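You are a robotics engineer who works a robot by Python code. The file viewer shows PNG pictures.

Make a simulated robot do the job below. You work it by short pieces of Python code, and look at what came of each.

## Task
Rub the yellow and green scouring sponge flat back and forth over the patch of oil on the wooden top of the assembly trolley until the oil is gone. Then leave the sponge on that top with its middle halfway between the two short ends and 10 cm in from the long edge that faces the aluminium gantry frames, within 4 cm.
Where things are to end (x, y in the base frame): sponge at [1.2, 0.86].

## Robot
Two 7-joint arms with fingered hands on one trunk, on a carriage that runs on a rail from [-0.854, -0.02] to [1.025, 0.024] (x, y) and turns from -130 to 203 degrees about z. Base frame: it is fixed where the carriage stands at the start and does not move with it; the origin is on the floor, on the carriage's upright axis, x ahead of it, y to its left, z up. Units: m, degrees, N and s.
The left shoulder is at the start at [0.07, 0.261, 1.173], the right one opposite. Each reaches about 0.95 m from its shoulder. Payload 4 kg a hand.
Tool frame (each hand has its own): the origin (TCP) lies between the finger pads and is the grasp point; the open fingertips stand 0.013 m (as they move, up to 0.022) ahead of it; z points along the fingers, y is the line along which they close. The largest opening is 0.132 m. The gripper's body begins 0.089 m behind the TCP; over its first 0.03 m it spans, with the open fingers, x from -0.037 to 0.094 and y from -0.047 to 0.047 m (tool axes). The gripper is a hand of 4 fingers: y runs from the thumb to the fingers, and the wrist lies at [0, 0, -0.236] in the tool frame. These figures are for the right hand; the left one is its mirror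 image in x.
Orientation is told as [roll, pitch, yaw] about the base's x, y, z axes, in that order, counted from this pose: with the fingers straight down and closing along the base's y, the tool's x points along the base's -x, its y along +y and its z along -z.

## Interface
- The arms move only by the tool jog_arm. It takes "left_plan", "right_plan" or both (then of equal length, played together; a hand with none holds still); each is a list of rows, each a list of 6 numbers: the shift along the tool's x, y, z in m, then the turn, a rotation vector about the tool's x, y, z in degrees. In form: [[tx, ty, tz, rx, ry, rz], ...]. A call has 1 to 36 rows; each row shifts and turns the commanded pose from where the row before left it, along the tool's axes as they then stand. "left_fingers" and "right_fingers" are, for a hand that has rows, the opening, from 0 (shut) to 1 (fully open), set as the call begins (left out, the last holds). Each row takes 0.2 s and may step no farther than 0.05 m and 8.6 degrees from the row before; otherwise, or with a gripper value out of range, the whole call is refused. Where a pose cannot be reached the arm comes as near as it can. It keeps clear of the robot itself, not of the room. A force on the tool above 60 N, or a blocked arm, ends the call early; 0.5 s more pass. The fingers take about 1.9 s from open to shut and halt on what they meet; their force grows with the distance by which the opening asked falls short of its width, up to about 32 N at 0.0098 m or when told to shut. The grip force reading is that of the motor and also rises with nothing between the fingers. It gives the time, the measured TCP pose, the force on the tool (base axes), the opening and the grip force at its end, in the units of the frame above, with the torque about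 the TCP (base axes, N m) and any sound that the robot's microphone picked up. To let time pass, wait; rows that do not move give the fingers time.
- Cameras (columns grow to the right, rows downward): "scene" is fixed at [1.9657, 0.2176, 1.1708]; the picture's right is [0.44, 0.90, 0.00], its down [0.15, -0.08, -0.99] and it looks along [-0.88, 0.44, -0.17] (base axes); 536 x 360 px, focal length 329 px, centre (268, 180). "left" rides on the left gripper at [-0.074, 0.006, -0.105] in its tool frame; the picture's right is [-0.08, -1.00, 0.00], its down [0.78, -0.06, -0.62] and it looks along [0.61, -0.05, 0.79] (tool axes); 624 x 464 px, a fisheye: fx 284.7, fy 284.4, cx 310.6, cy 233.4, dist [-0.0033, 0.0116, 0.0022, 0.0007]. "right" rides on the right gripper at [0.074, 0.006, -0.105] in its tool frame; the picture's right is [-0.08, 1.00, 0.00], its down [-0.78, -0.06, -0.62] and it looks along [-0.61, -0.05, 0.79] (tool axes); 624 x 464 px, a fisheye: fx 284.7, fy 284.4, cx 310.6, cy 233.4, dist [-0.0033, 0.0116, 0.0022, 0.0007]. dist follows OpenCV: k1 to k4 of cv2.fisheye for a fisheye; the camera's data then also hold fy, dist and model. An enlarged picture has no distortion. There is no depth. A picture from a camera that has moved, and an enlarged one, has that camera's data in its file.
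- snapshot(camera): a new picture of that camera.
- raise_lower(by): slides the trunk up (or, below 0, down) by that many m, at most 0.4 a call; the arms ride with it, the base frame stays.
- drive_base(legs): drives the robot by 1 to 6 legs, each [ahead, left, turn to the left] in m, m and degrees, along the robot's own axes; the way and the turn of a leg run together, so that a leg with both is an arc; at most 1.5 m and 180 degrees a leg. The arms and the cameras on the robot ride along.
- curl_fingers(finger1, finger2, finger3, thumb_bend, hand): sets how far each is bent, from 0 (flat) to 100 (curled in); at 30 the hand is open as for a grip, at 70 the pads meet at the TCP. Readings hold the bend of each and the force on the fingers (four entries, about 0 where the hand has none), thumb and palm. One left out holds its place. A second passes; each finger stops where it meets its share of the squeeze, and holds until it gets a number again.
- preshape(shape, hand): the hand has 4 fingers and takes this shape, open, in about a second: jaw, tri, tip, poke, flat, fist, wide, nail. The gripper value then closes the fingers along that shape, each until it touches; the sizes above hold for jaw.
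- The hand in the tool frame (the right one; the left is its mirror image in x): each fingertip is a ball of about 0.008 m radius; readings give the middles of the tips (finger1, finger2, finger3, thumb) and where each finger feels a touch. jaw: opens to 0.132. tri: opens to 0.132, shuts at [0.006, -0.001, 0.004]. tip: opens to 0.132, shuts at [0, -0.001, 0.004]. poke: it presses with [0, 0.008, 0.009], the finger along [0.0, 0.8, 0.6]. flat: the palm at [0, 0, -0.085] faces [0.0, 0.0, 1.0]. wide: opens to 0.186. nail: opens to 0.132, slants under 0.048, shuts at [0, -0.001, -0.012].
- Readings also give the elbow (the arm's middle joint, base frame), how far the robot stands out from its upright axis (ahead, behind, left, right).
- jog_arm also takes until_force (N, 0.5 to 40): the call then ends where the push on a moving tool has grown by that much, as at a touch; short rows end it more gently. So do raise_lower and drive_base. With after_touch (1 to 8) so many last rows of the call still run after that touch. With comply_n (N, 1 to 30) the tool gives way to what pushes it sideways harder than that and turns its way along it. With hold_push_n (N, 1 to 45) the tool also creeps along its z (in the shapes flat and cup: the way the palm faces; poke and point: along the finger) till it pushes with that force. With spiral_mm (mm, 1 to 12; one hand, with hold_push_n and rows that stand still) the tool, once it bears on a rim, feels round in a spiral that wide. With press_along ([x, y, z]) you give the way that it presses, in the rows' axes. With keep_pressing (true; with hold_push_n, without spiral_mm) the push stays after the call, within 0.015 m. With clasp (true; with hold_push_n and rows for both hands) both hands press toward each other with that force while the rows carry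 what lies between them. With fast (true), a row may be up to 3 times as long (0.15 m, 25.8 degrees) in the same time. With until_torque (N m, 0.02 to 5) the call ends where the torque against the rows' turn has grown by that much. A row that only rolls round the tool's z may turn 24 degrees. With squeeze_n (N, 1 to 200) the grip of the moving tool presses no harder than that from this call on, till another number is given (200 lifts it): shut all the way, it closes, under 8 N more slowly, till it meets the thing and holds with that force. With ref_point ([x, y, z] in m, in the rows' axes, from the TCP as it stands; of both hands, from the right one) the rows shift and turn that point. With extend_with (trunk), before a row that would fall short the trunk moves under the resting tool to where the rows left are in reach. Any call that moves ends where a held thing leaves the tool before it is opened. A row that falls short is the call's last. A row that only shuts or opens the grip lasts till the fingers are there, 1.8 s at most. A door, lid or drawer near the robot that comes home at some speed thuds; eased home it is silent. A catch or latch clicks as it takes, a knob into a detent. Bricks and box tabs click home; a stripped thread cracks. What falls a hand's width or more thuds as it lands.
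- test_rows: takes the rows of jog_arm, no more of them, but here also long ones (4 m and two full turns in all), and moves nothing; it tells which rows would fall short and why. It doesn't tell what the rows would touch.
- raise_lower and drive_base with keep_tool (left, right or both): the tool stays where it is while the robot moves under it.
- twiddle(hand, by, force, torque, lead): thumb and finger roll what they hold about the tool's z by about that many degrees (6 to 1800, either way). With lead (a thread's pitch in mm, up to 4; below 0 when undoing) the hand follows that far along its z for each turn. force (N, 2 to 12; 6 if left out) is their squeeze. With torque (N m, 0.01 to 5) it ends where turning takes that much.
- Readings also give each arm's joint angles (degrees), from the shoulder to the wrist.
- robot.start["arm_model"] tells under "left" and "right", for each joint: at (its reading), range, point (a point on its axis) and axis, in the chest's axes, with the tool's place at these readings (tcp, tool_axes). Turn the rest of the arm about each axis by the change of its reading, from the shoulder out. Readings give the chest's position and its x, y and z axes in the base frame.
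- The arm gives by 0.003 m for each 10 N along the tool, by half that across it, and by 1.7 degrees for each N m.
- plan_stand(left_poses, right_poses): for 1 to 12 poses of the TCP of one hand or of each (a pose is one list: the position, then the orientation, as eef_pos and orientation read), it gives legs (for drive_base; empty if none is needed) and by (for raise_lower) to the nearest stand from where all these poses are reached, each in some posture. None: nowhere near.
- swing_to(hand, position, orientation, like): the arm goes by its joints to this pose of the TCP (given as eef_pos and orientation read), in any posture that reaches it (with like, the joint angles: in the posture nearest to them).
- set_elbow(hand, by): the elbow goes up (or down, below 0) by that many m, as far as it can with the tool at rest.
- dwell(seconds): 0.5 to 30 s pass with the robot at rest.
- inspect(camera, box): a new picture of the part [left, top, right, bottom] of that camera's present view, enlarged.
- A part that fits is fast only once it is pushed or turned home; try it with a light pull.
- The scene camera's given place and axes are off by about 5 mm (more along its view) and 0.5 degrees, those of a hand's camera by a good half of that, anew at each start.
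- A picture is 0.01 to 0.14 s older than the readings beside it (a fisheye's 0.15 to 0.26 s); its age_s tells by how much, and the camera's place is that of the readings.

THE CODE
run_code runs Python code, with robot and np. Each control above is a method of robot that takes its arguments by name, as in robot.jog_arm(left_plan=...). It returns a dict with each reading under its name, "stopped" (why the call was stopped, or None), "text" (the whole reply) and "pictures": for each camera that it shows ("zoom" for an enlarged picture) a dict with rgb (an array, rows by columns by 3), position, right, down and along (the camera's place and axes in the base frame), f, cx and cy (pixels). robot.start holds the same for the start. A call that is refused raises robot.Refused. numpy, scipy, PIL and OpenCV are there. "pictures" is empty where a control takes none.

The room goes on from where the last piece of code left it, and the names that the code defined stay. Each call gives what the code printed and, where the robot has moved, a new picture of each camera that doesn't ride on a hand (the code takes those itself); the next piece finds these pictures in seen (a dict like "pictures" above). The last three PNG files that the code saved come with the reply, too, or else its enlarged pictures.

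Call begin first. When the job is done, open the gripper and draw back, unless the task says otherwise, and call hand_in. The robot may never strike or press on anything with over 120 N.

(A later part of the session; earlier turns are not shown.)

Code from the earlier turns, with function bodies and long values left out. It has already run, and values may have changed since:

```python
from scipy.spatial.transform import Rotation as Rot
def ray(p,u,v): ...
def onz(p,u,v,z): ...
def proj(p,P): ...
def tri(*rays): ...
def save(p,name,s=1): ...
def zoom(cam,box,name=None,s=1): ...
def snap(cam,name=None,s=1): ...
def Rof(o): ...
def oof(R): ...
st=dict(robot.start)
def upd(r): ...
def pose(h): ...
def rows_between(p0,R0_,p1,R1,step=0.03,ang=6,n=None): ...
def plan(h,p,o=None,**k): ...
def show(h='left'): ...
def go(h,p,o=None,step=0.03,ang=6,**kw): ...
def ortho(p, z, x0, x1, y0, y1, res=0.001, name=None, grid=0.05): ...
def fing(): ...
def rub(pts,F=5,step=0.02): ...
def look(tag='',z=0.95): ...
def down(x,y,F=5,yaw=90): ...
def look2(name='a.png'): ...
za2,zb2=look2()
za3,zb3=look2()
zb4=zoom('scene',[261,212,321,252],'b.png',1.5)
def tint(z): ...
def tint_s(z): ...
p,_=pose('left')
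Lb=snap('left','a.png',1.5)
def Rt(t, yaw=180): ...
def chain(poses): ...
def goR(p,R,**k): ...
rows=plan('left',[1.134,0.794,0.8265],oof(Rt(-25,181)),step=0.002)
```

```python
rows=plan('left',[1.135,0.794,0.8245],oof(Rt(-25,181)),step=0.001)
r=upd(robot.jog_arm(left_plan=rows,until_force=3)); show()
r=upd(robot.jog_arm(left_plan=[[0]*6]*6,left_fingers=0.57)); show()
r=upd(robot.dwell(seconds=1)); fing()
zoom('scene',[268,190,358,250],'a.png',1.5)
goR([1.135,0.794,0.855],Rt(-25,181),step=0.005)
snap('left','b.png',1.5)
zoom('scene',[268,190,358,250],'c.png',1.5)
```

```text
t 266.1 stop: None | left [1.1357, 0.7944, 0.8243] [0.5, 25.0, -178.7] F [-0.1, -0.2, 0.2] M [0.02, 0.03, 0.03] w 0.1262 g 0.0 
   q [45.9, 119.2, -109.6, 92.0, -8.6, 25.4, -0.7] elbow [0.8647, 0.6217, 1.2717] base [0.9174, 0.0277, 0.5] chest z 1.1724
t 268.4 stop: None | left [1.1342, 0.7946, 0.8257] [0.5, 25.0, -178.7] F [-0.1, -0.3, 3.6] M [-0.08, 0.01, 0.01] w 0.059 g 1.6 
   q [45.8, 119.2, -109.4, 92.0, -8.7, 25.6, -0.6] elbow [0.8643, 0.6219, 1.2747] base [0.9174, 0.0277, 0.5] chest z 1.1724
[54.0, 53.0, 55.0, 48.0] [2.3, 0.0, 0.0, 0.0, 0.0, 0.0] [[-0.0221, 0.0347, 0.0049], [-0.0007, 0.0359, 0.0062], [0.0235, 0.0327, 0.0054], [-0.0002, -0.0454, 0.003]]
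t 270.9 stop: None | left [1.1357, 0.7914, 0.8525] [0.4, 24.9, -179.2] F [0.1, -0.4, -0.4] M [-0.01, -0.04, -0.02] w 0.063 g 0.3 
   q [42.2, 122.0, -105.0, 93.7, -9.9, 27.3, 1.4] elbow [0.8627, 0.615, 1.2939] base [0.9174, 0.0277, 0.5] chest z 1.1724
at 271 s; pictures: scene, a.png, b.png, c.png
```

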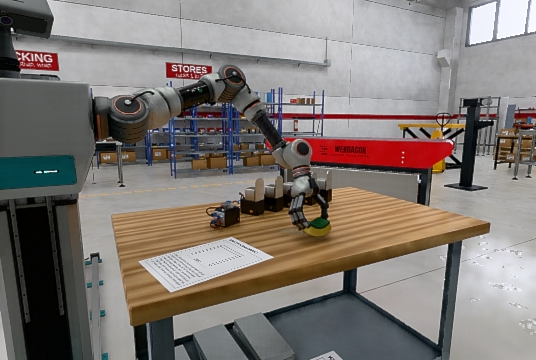

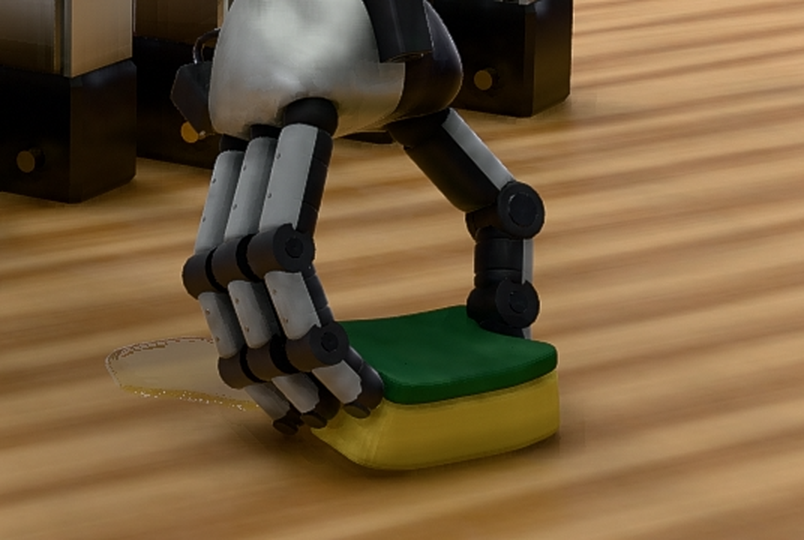

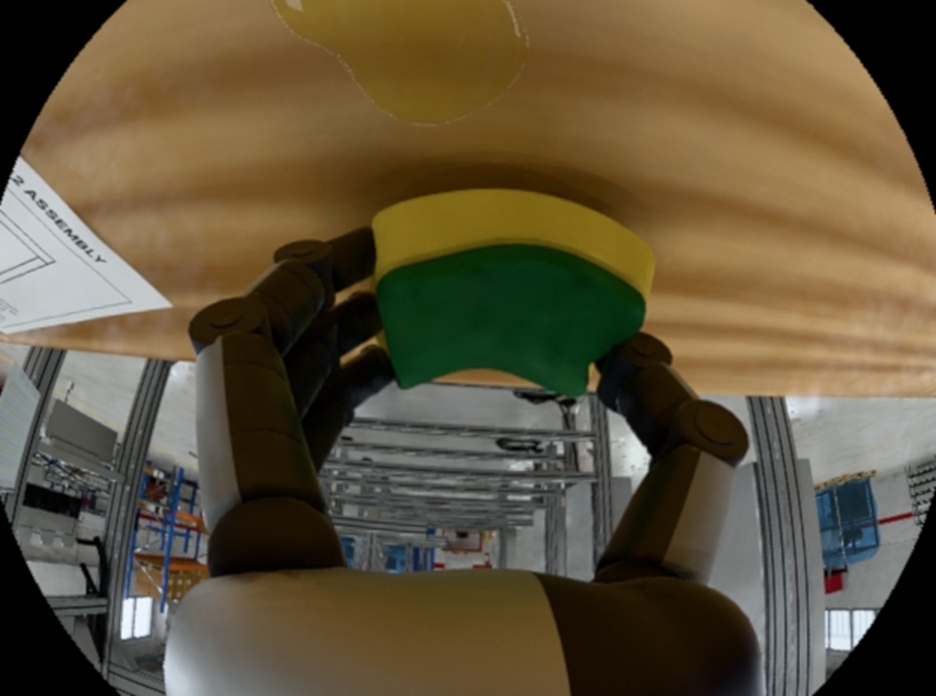

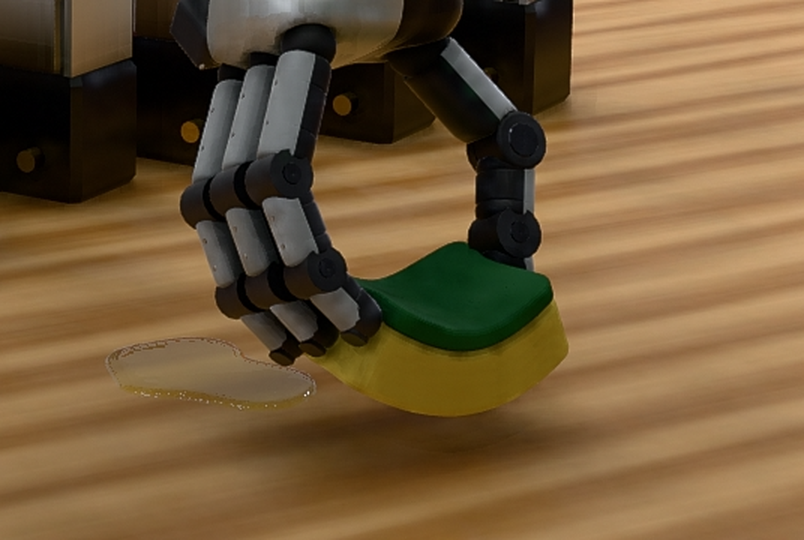

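```python
goR([1.135,0.794,0.829],Rt(-25,181),step=0.004)
r=upd(robot.jog_arm(left_plan=[[0]*6]*6,left_fingers=0.61)); show()
r=upd(robot.dwell(seconds=1)); show(); fing()
zoom('scene',[268,190,358,250],'a.png',1.5)
goR([1.135,0.794,0.842],Rt(-25,181),step=0.003)
snap('left','b.png',1.5)
zoom('scene',[268,190,358,250],'c.png',1.5)
```

```text
t 272.5 stop: None | left [1.1342, 0.7955, 0.8295] [0.4, 25.0, -178.7] F [0.3, 0.5, 1.4] M [0.03, 0.03, -0.02] w 0.063 g 0.7 
   q [45.0, 119.7, -108.5, 92.2, -8.6, 25.9, -0.4] elbow [0.8668, 0.6188, 1.2787] base [0.9174, 0.0277, 0.5] chest z 1.1724
t 274.6 stop: None | left [1.1341, 0.7954, 0.8294] [0.5, 25.0, -178.7] F [-0.6, -0.8, 0.8] M [0.01, 0.0, -0.01] w 0.0676 g 2.7 
   q [45.0, 119.7, -108.5, 92.2, -8.6, 25.9, -0.4] elbow [0.8668, 0.6188, 1.2787] base [0.9174, 0.0277, 0.5] chest z 1.1724
t 275.6 stop: None | left [1.1341, 0.7955, 0.8293] [0.5, 25.0, -178.6] F [-0.1, -0.5, 0.0] M [0.04, 0.01, -0.03] w 0.0724 g 0.7 
   q [45.0, 119.7, -108.5, 92.2, -8.6, 25.9, -0.4] elbow [0.8668, 0.6188, 1.2787] base [0.9174, 0.0277, 0.5] chest z 1.1724
[47.0, 47.0, 49.0, 48.0] [0.0, 0.0, 0.1, 0.0, 0.1, 0.1] [[-0.0223, 0.0449, 0.0055], [-0.0003, 0.0446, 0.0045], [0.0231, 0.042, 0.0053], [0.0003, -0.0446, 0.004]]
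t 277.1 stop: None | left [1.1365, 0.7954, 0.843] [0.3, 24.9, -179.2] F [-0.2, 0.6, 0.0] M [-0.02, 0.01, 0.0] w 0.0725 g 0.4 
   q [43.3, 120.7, -106.4, 92.7, -9.3, 26.9, 0.5] elbow [0.8647, 0.6167, 1.2871] base [0.9174, 0.0277, 0.5] chest z 1.1724
at 277 s; pictures: scene, a.png, b.png, c.png
```

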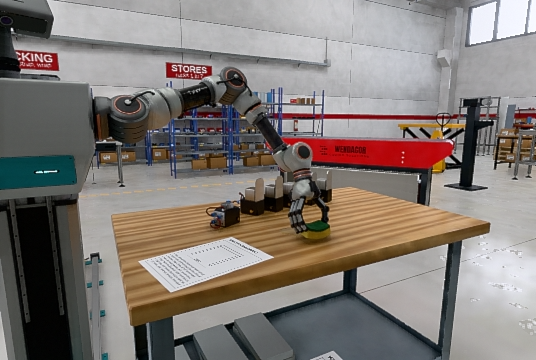

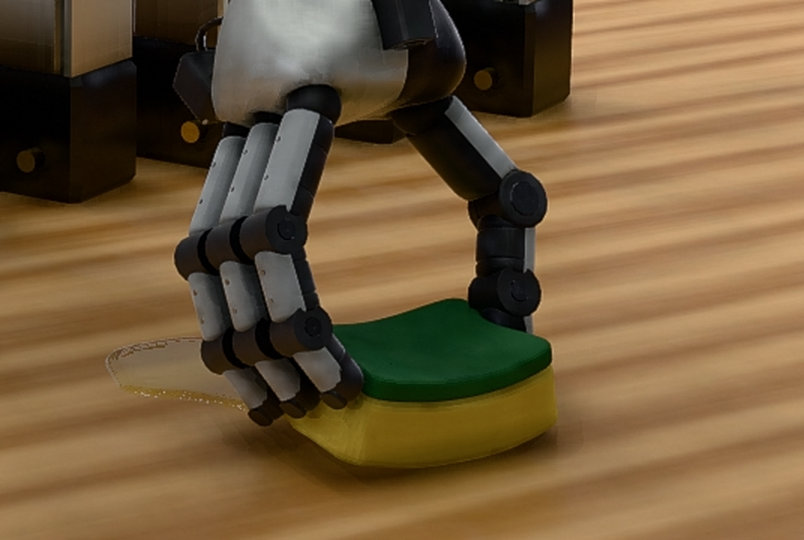

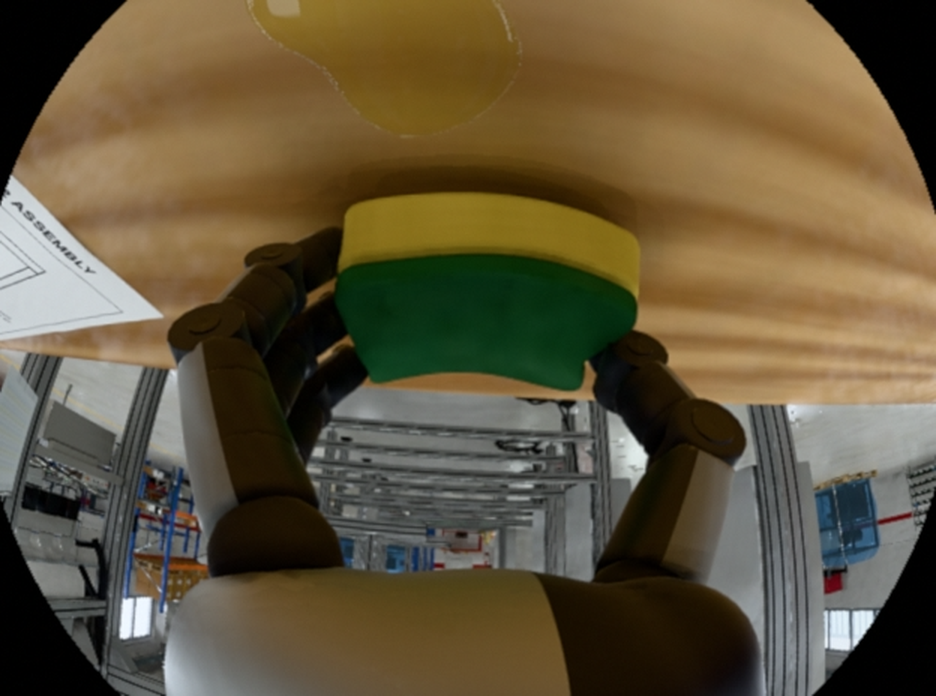

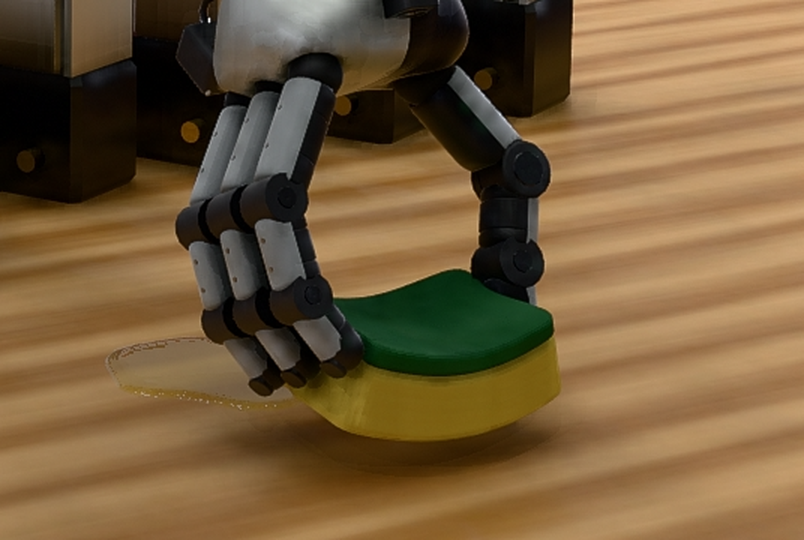

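```python
goR([1.135,0.794,0.852],Rt(0,181),step=0.005,ang=3)
goR([1.14,0.794,0.852],Rt(35,181),step=0.005,ang=3)
zoom('scene',[268,180,373,250],'a.png',1.5)
goR([1.145,0.794,0.848],Rt(62,181),step=0.005,ang=3)
snap('left','b.png',1.5)
zoom('scene',[268,180,373,250],'c.png',1.5)
```

```text
t 279.3 stop: None | left [1.1337, 0.793, 0.8493] [0.4, 0.1, -179.2] F [0.4, 0.6, 0.2] M [-0.02, -0.04, 0.06] w 0.0725 g 0.1 
   q [0.5, 120.6, -75.5, 87.3, -21.9, 36.6, 26.0] elbow [0.9908, 0.6186, 1.3361] base [0.9174, 0.0277, 0.5] chest z 1.1724
t 282.1 stop: None | left [1.142, 0.7934, 0.8524] [-1.0, -35.1, -178.1] F [0.9, 0.3, -0.5] M [-0.01, -0.01, -0.01] w 0.0725 g 0.7 
   q [-48.4, 125.7, -42.5, 68.7, -28.5, 63.2, 43.5] elbow [1.1494, 0.5977, 1.2882] base [0.9174, 0.0277, 0.5] chest z 1.1724
t 285.8 stop: None | left [1.1428, 0.7944, 0.8501] [-2.0, -62.0, -177.8] F [-0.1, -0.2, -0.3] M [-0.01, -0.02, -0.01] w 0.0726 g 1.0 
   q [71.7, 73.1, -105.8, 39.3, -104.0, 115.5, 52.1] elbow [1.1128, 0.6336, 1.1236] base [0.9174, 0.0277, 0.5] chest z 1.1743
at 286 s; pictures: scene, a.png, b.png, c.png
```

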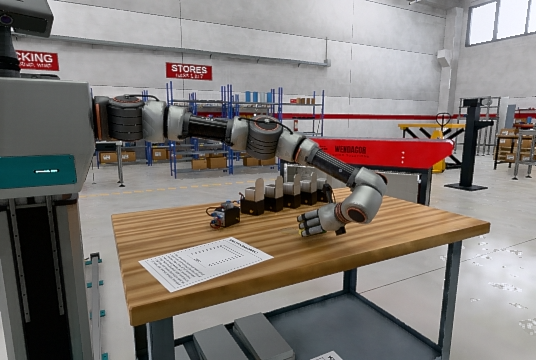

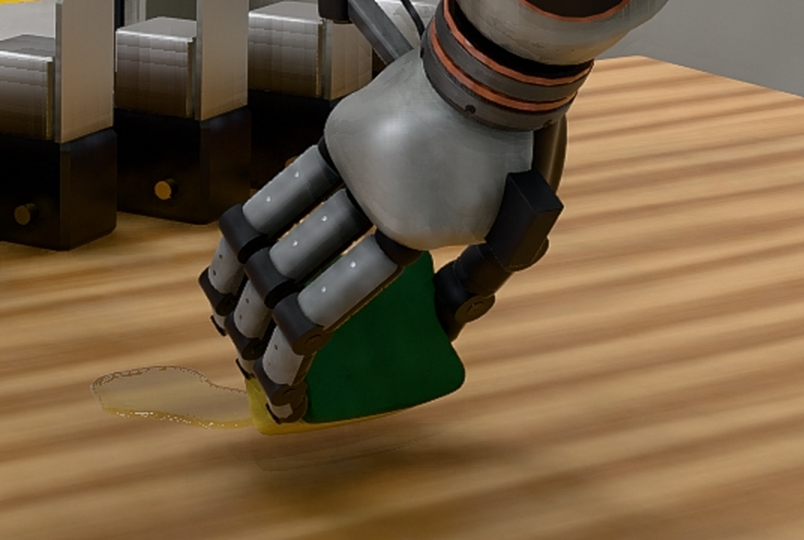

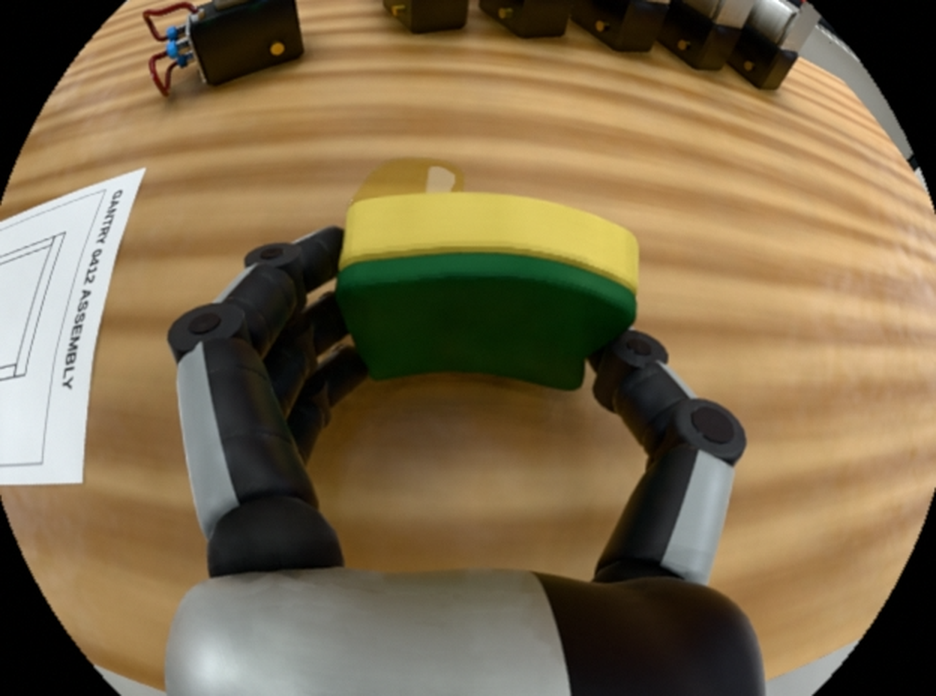

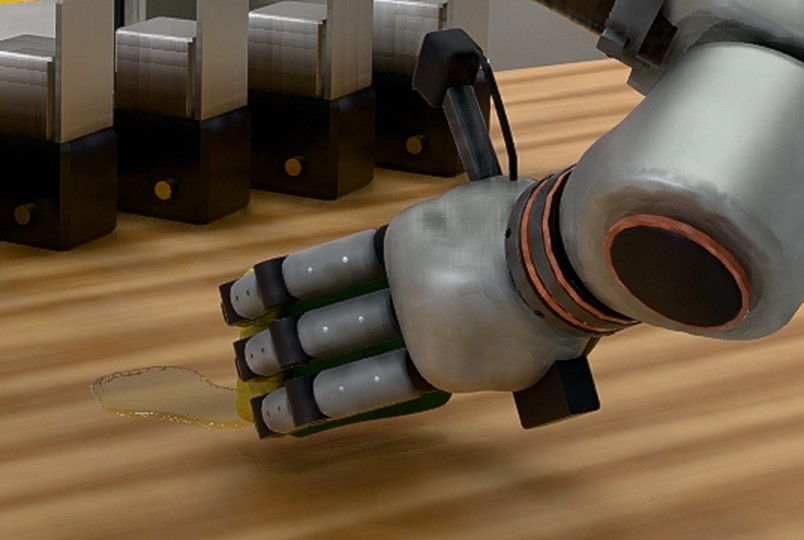

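```python
rows=plan('left',[1.143,0.794,0.832],oof(Rt(61,181)),step=0.0015)
r=upd(robot.jog_arm(left_plan=rows,until_force=2)); show()
r=upd(robot.dwell(seconds=0.5)); print(r.get('left_mean force'),r['left_contact_force']); fing()
snap('left','b.png',1.5)
zoom('scene',[268,180,373,250],'c.png',1.5)
```

```text
t 289.3 stop: stopped in row 13 (left hand): the force on the tool changed by as much as was asked; the commanded pose now lies on the row's line, as far along as the tool got | left [1.1425, 0.7926, 0.8337] [-2.0, -60.9, -177.8] F [-0.3, -0.1, 0.9] M [0.0, -0.01, 0.02] w 0.0726 g 0.4 
   q [69.1, 72.3, -105.1, 38.2, -102.1, 113.1, 52.7] elbow [1.1146, 0.6283, 1.1118] base [0.9174, 0.0277, 0.5] chest z 1.1742
[0.57, -0.13, 1.16] [-0.4, -1.1, -0.2]
[47.0, 47.0, 49.0, 48.0] [0.0, 0.1, 0.1, 0.0, 0.0, 0.1] [[-0.0223, 0.0449, 0.0055], [-0.0003, 0.0446, 0.0045], [0.0231, 0.042, 0.0053], [0.0003, -0.0446, 0.004]]
at 290 s; pictures: scene, b.png, c.png
```

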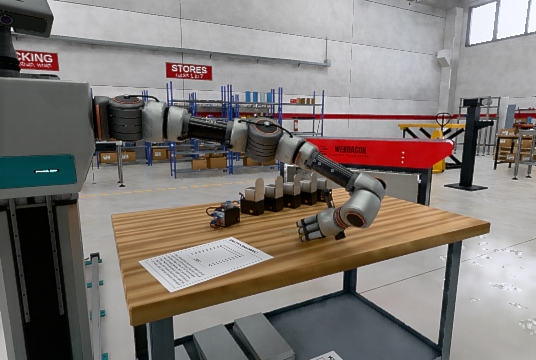

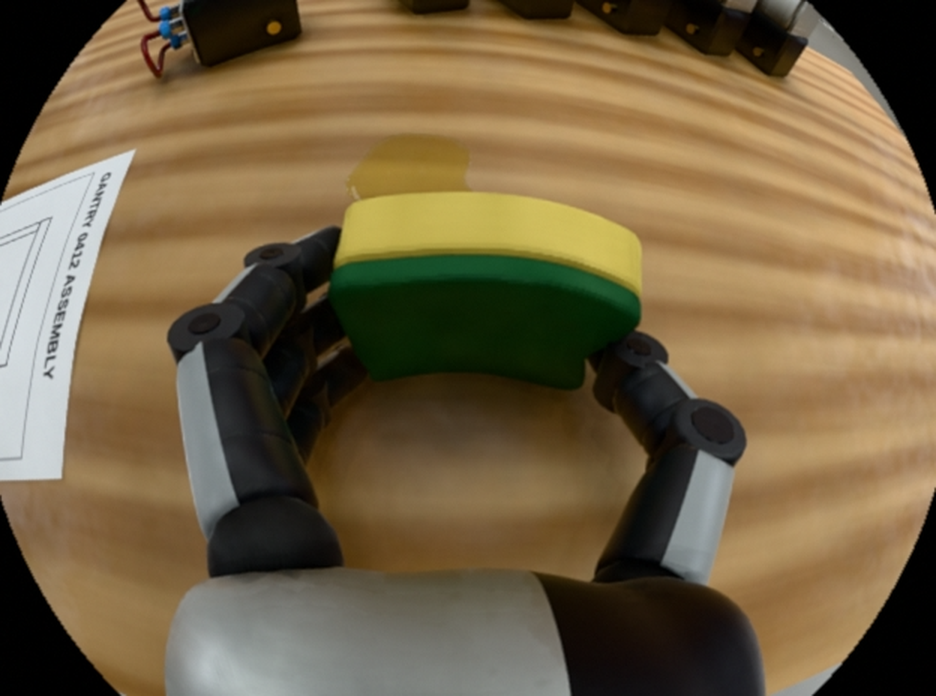

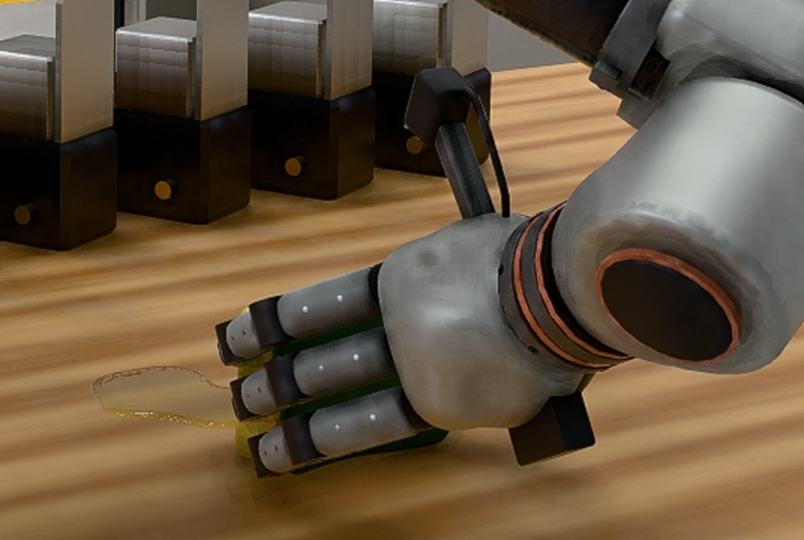

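```python
goR([1.143,0.794,0.8352],Rt(61,181),step=0.002)
for f in (0.72,0.95):
    r=upd(robot.jog_arm(left_plan=[[0]*6]*5,left_fingers=f)); show()
snap('left','a.png',1.5)
goR([1.143,0.794,0.86],Rt(52,181),step=0.006,ang=3)
goR([1.143,0.794,0.92],Rt(25,181),step=0.01,ang=3)
goR([1.135,0.794,0.93],Rt(0,181),step=0.01,ang=3)
Lc=snap('left','b.png',1.5)
zoom('scene',[268,180,373,250],'c.png',1.5)
```

```text
t 290.5 stop: None | left [1.1439, 0.7953, 0.8337] [-2.0, -60.9, -177.7] F [0.0, -0.7, 0.8] M [0.01, -0.01, -0.02] w 0.0726 g 0.7 
   q [69.2, 72.0, -105.1, 37.4, -102.3, 113.2, 52.1] elbow [1.1151, 0.6263, 1.1178] base [0.9174, 0.0277, 0.5] chest z 1.1742
t 292.3 stop: None | left [1.144, 0.7953, 0.8338] [-2.0, -61.0, -177.7] F [0.8, -0.9, 0.7] M [0.02, -0.01, -0.02] w 0.0964 g 0.0 
   q [69.2, 72.0, -105.1, 37.4, -102.3, 113.2, 52.2] elbow [1.1151, 0.6263, 1.1178] base [0.9174, 0.0277, 0.5] chest z 1.1743
t 294.1 stop: None | left [1.144, 0.7952, 0.8337] [-2.0, -61.0, -177.7] F [-0.9, -0.2, 0.6] M [0.02, 0.02, 0.0] w 0.127 g 0.1 
   q [69.2, 72.0, -105.1, 37.4, -102.3, 113.2, 52.1] elbow [1.1151, 0.6263, 1.1178] base [0.9174, 0.0277, 0.5] chest z 1.1743
t 295.6 stop: None | left [1.1426, 0.7934, 0.8591] [-1.5, -52.2, -178.6] F [0.0, -0.5, -0.7] M [0.03, 0.01, -0.03] w 0.127 g 0.1 
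   q [75.3, 81.4, -101.6, 50.5, -103.2, 112.6, 56.5] elbow [1.0638, 0.6465, 1.1453] base [0.9174, 0.0277, 0.5] chest z 1.1742
t 297.9 stop: None | left [1.1454, 0.7932, 0.9211] [-0.3, -24.6, -179.0] F [-0.2, -0.3, 0.2] M [0.02, -0.01, -0.01] w 0.127 g 0.0 
   q [84.2, 100.8, -90.0, 70.5, -99.7, 106.1, 59.0] elbow [0.9451, 0.6546, 1.1794] base [0.9174, 0.0277, 0.5] chest z 1.1743
t 300.2 stop: None | left [1.1352, 0.7952, 0.9281] [0.3, -0.1, -178.9] F [0.5, 0.8, 0.1] M [0.02, 0.02, -0.01] w 0.127 g 0.1 
   q [94.0, 116.5, -92.7, 80.9, -91.7, 90.7, 55.2] elbow [0.8494, 0.6297, 1.1601] base [0.9174, 0.0277, 0.5] chest z 1.1732
at 300 s; pictures: scene, a.png, b.png, c.png
```

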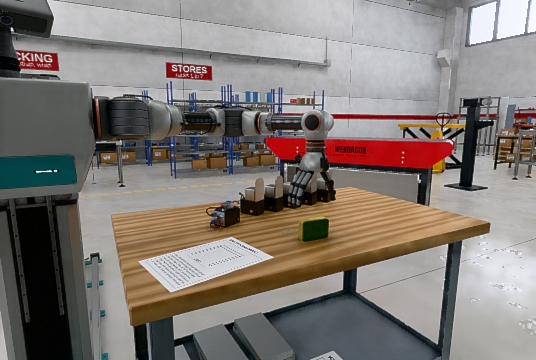

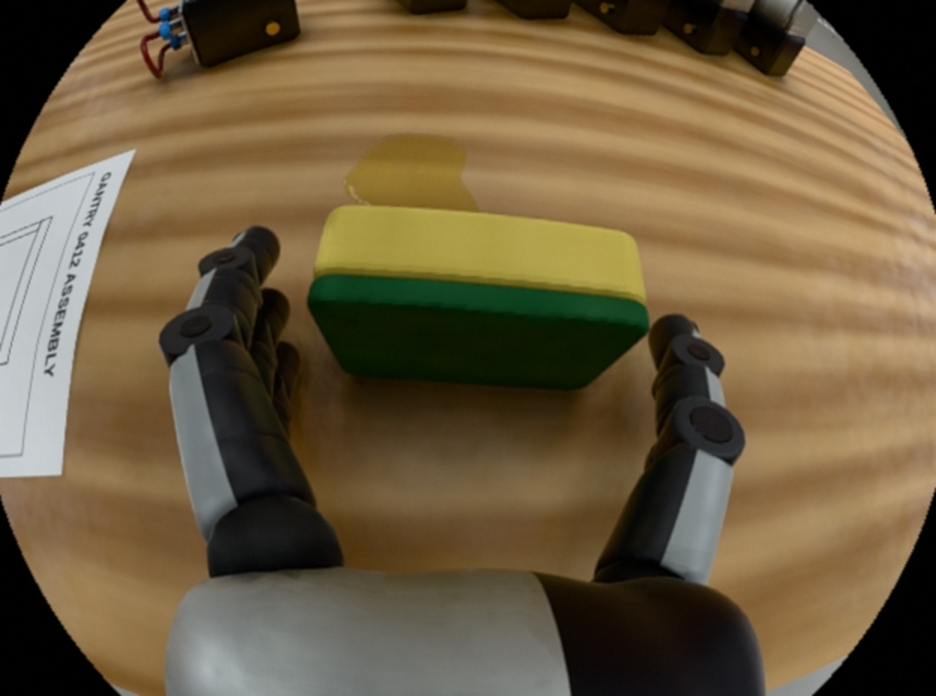

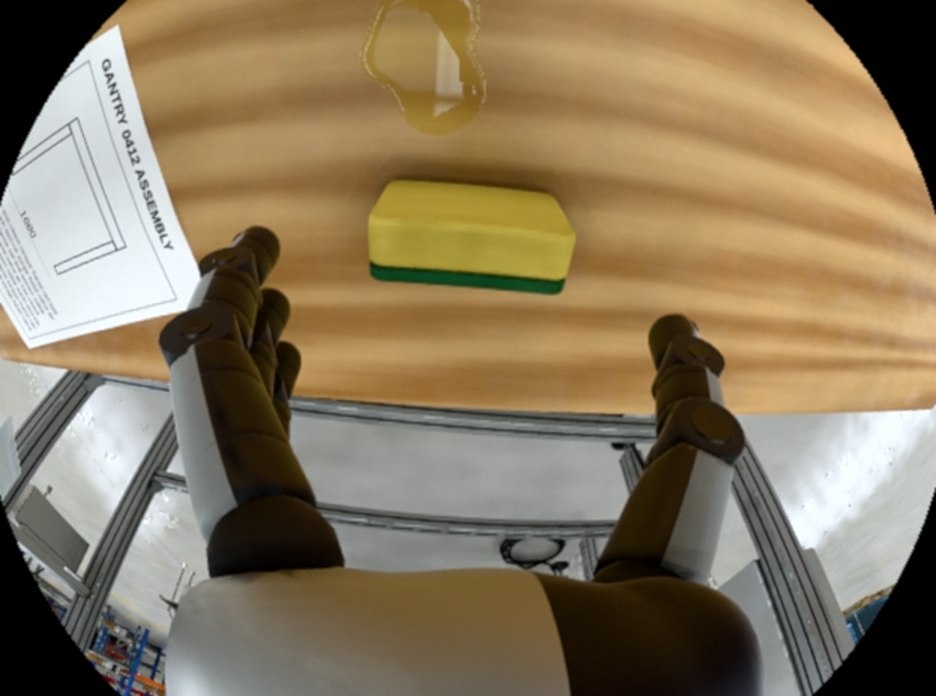

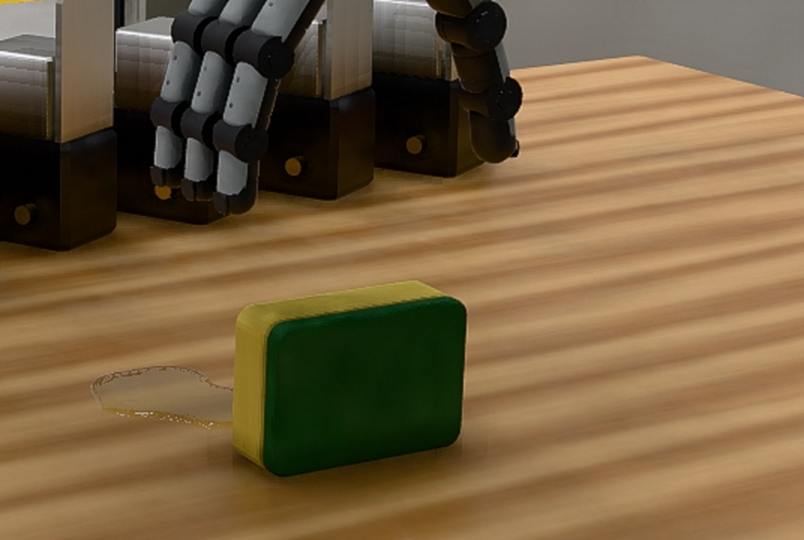

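```python
ortho(Lc,0.863,1.06,1.22,0.72,0.88,0.00025,'a.png',0.02)
r=upd(robot.set_elbow(hand='left',by=0.2)); show()
goR([1.11,0.794,0.90],Rt(-25,181),step=0.01,ang=3)
if st['left_elbow'][2]>1.15:
    goR([1.095,0.794,0.88],Rt(-48,181),step=0.01,ang=3)
Ld=snap('left','b.png',1.5)
zoom('scene',[208,160,358,260],'c.png',1.5)
```

```text
t 302.6 stop: None | left [1.1353, 0.7952, 0.9285] [0.3, -0.2, -178.9] F [-0.4, -0.1, 0.7] M [-0.01, 0.03, -0.01] w 0.127 g 0.1 
   q [16.7, 125.1, -75.1, 85.4, -38.3, 50.6, 37.3] elbow [0.9383, 0.6065, 1.3547] base [0.9174, 0.0277, 0.5] chest z 1.1715
t 304.9 stop: None | left [1.1074, 0.7942, 0.9011] [0.3, 25.1, -178.8] F [0.2, -0.5, 0.7] M [0.0, -0.03, 0.03] w 0.127 g 0.0 
   q [52.9, 129.3, -103.9, 92.1, -28.7, 37.2, 15.2] elbow [0.8103, 0.5875, 1.2959] base [0.9174, 0.0277, 0.5] chest z 1.1715
t 306.9 stop: None | left [1.0964, 0.7926, 0.878] [0.9, 47.7, -178.7] F [0.0, -0.6, -0.1] M [-0.01, -0.02, 0.0] w 0.127 g 0.1 
   q [85.0, 137.0, -121.9, 89.3, -21.1, 39.5, -6.0] elbow [0.7318, 0.555, 1.1777] base [0.9174, 0.0277, 0.5] chest z 1.1715
at 307 s; pictures: scene, a.png, b.png, c.png
```

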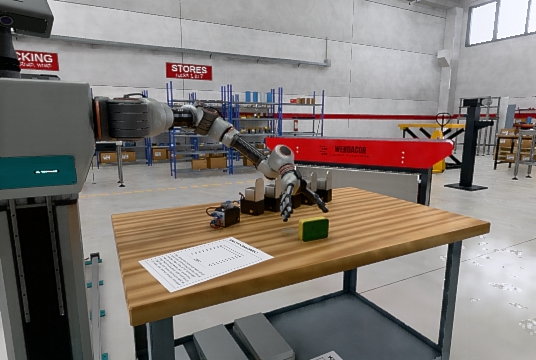

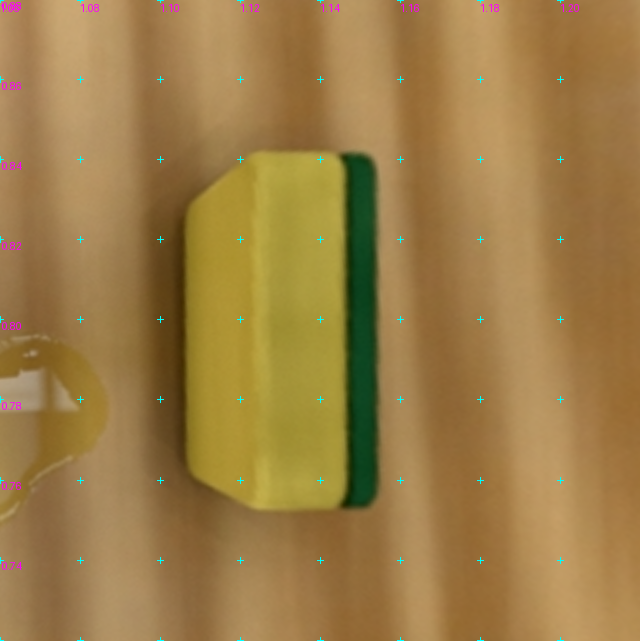

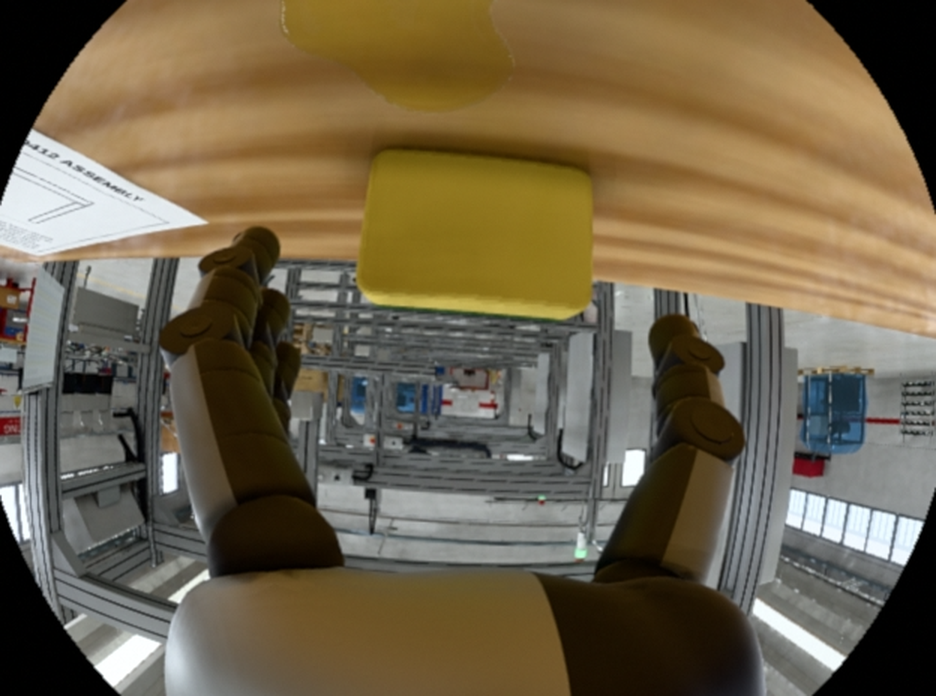

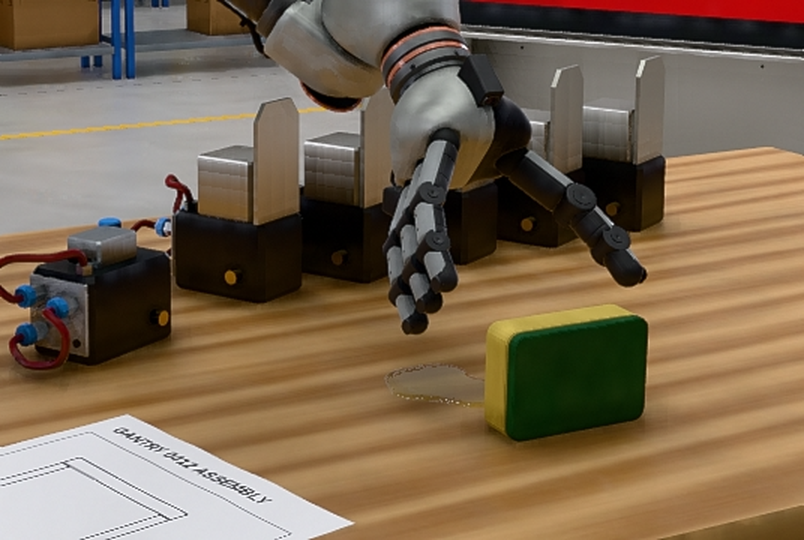

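```python
goR([1.122,0.797,0.85],Rt(-48,180),step=0.006)
rows=plan('left',[1.133,0.797,0.836],oof(Rt(-48,180)),step=0.002)
r=upd(robot.jog_arm(left_plan=rows,until_force=3)); show()
zoom('scene',[258,180,363,250],'a.png',1.5)
for f in (0.76,0.64):
    r=upd(robot.jog_arm(left_plan=[[0]*6]*5,left_fingers=f)); show()
r=upd(robot.dwell(seconds=1)); show(); fing()
snap('left','b.png',1.5)
zoom('scene',[258,180,363,250],'c.png',1.5)
```

```text
t 308.5 stop: None | left [1.1208, 0.7978, 0.8506] [0.6, 48.2, -179.8] F [-0.1, -0.4, 0.1] M [0.04, 0.01, -0.04] w 0.127 g 0.2 
   q [89.6, 133.2, -126.1, 86.4, -20.5, 37.7, -7.8] elbow [0.7487, 0.5715, 1.1574] base [0.9174, 0.0277, 0.5] chest z 1.1715
t 310.9 stop: None | left [1.1339, 0.7974, 0.8364] [-0.4, 48.0, 180.0] F [0.6, -0.8, -0.2] M [-0.01, 0.04, -0.02] w 0.127 g 0.0 
   q [91.5, 132.0, -128.5, 86.5, -20.7, 34.9, -8.1] elbow [0.7526, 0.5751, 1.1473] base [0.9174, 0.0277, 0.5] chest z 1.1715
t 312.8 stop: None | left [1.134, 0.7974, 0.8366] [-0.4, 48.0, 179.9] F [0.1, -1.2, 0.0] M [0.01, -0.03, 0.01] w 0.0993 g 0.1 
   q [91.5, 132.0, -128.4, 86.5, -20.7, 34.9, -8.1] elbow [0.7526, 0.5751, 1.1473] base [0.9174, 0.0277, 0.5] chest z 1.1715
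t 314.7 stop: None | left [1.1339, 0.7974, 0.8367] [-0.4, 48.0, 179.9] F [-0.2, 0.6, 0.7] M [-0.02, 0.05, -0.01] w 0.0726 g 1.5 
   q [91.5, 132.0, -128.4, 86.5, -20.7, 34.9, -8.1] elbow [0.7526, 0.5751, 1.1473] base [0.9174, 0.0277, 0.5] chest z 1.1715
t 315.7 stop: None | left [1.134, 0.7974, 0.8366] [-0.4, 48.0, 179.9] F [-0.6, -0.9, 0.9] M [-0.02, 0.01, 0.01] w 0.0742 g 0.8 
   q [91.5, 132.0, -128.4, 86.5, -20.7, 34.9, -8.1] elbow [0.7526, 0.5751, 1.1473] base [0.9174, 0.0277, 0.5] chest z 1.1715
[49.0, 48.0, 49.0, 47.0] [0.0, 0.0, 0.1, 0.0, 0.1, 0.1] [[-0.0236, 0.0424, 0.0054], [-0.0002, 0.0439, 0.0064], [0.0232, 0.042, 0.0058], [-0.0004, -0.0494, 0.0041]]
at 316 s; pictures: scene, a.png, b.png, c.png
```

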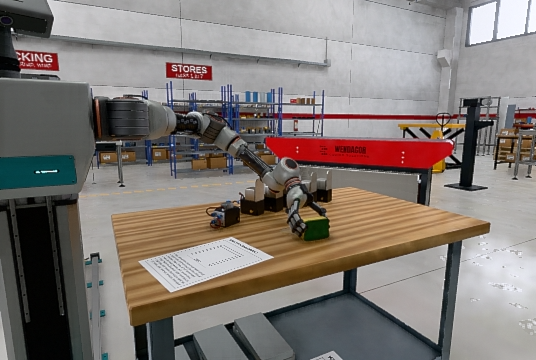

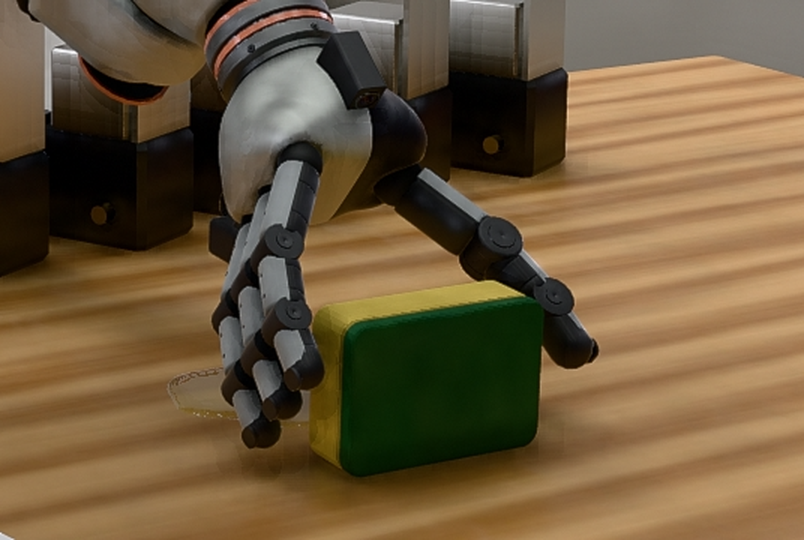

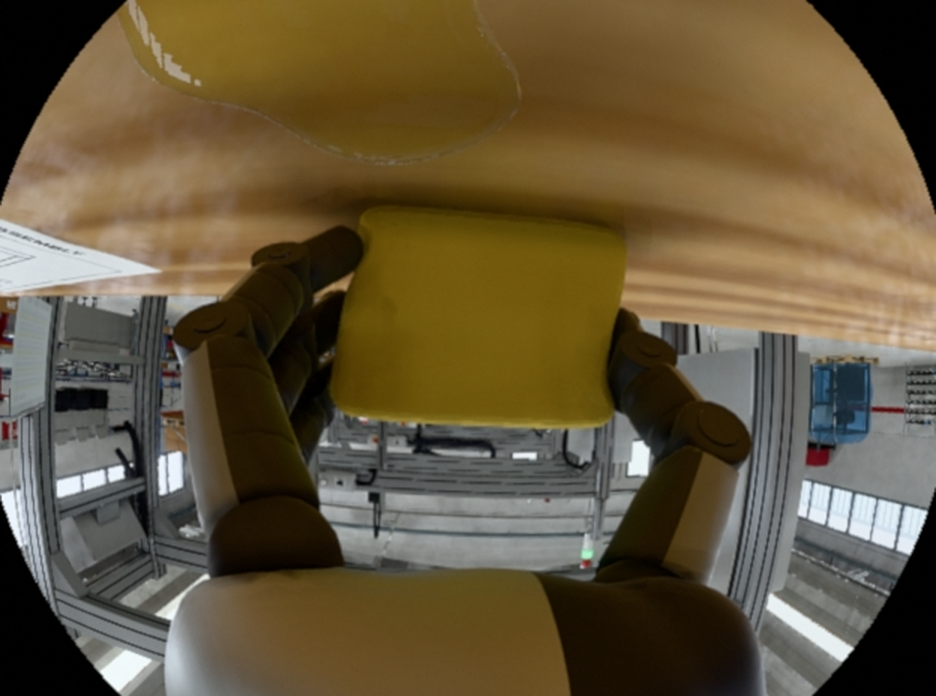

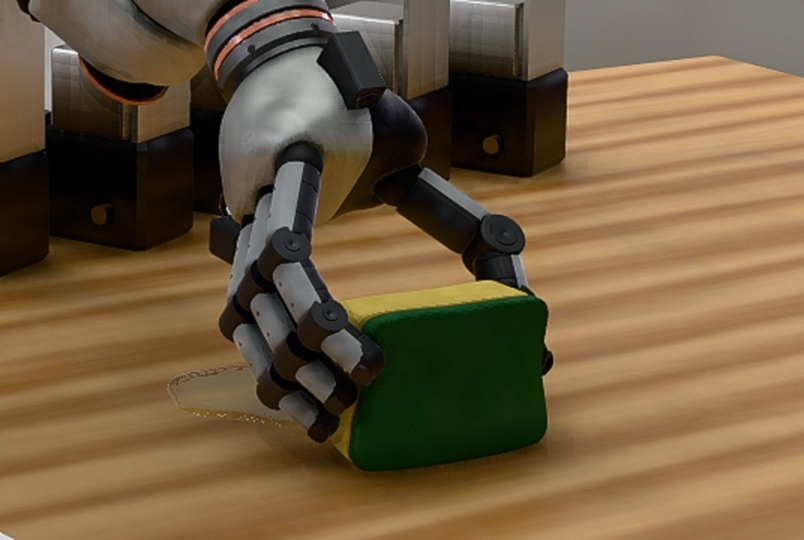

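```python
goR([1.134,0.797,0.85],Rt(-46,180),step=0.004)
goR([1.14,0.797,0.852],Rt(0,180),step=0.005,ang=3)
goR([1.145,0.797,0.842],Rt(32,180),step=0.005,ang=3)
zoom('scene',[268,180,373,250],'a.png',1.5)
rows=plan('left',[1.145,0.797,0.8265],oof(Rt(32,180)),step=0.0015)
r=upd(robot.jog_arm(left_plan=rows,until_force=2)); show(); fing()
snap('left','b.png',1.5)
zoom('scene',[268,180,373,250],'c.png',1.5)
```

```text
t 316.8 stop: None | left [1.1338, 0.796, 0.8507] [0.0, 46.2, 179.8] F [-0.4, 0.5, 0.3] M [-0.01, 0.0, 0.01] w 0.0742 g 1.3 
   q [87.1, 131.4, -125.3, 87.7, -21.2, 35.2, -5.7] elbow [0.7544, 0.5805, 1.1646] base [0.9174, 0.0277, 0.5] chest z 1.1715
t 320.4 stop: None | left [1.1395, 0.7984, 0.8517] [-0.3, -0.5, 180.0] F [-0.7, 0.1, -0.5] M [-0.02, -0.02, -0.01] w 0.0742 g 0.2 
   q [18.8, 115.9, -77.7, 82.2, -44.8, 45.6, 40.5] elbow [0.9463, 0.6318, 1.3033] base [0.9174, 0.0277, 0.5] chest z 1.1715
t 323.1 stop: None | left [1.1449, 0.7977, 0.8429] [0.4, -31.8, -179.8] F [-0.4, -0.4, -0.2] M [0.01, -0.03, -0.02] w 0.0742 g 1.0 
   q [-18.1, 100.4, -25.1, 62.0, -75.4, 85.3, 57.7] elbow [1.0269, 0.6523, 1.2146] base [0.9174, 0.0277, 0.5] chest z 1.1735
t 325.8 stop: stopped in row 11 (left hand): the force on the tool changed by as much as was asked; the commanded pose now lies on the row's line, as far along as the tool got | left [1.1457, 0.795, 0.8274] [-0.3, -31.9, 179.9] F [0.5, -0.1, -0.1] M [0.02, 0.02, -0.02] w 0.0743 g 0.5 
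   q [-20.6, 98.7, -21.6, 62.1, -77.9, 84.9, 58.9] elbow [1.0253, 0.6544, 1.2068] base [0.9174, 0.0277, 0.5] chest z 1.1735
[49.0, 48.0, 49.0, 46.0] [0.1, 0.0, 0.1, 0.0, 0.0, 0.0] [[-0.0236, 0.0424, 0.0054], [-0.0002, 0.0451, 0.0066], [0.0232, 0.042, 0.0058], [0.0003, -0.0501, 0.0042]]
at 326 s; pictures: scene, a.png, b.png, c.png
```

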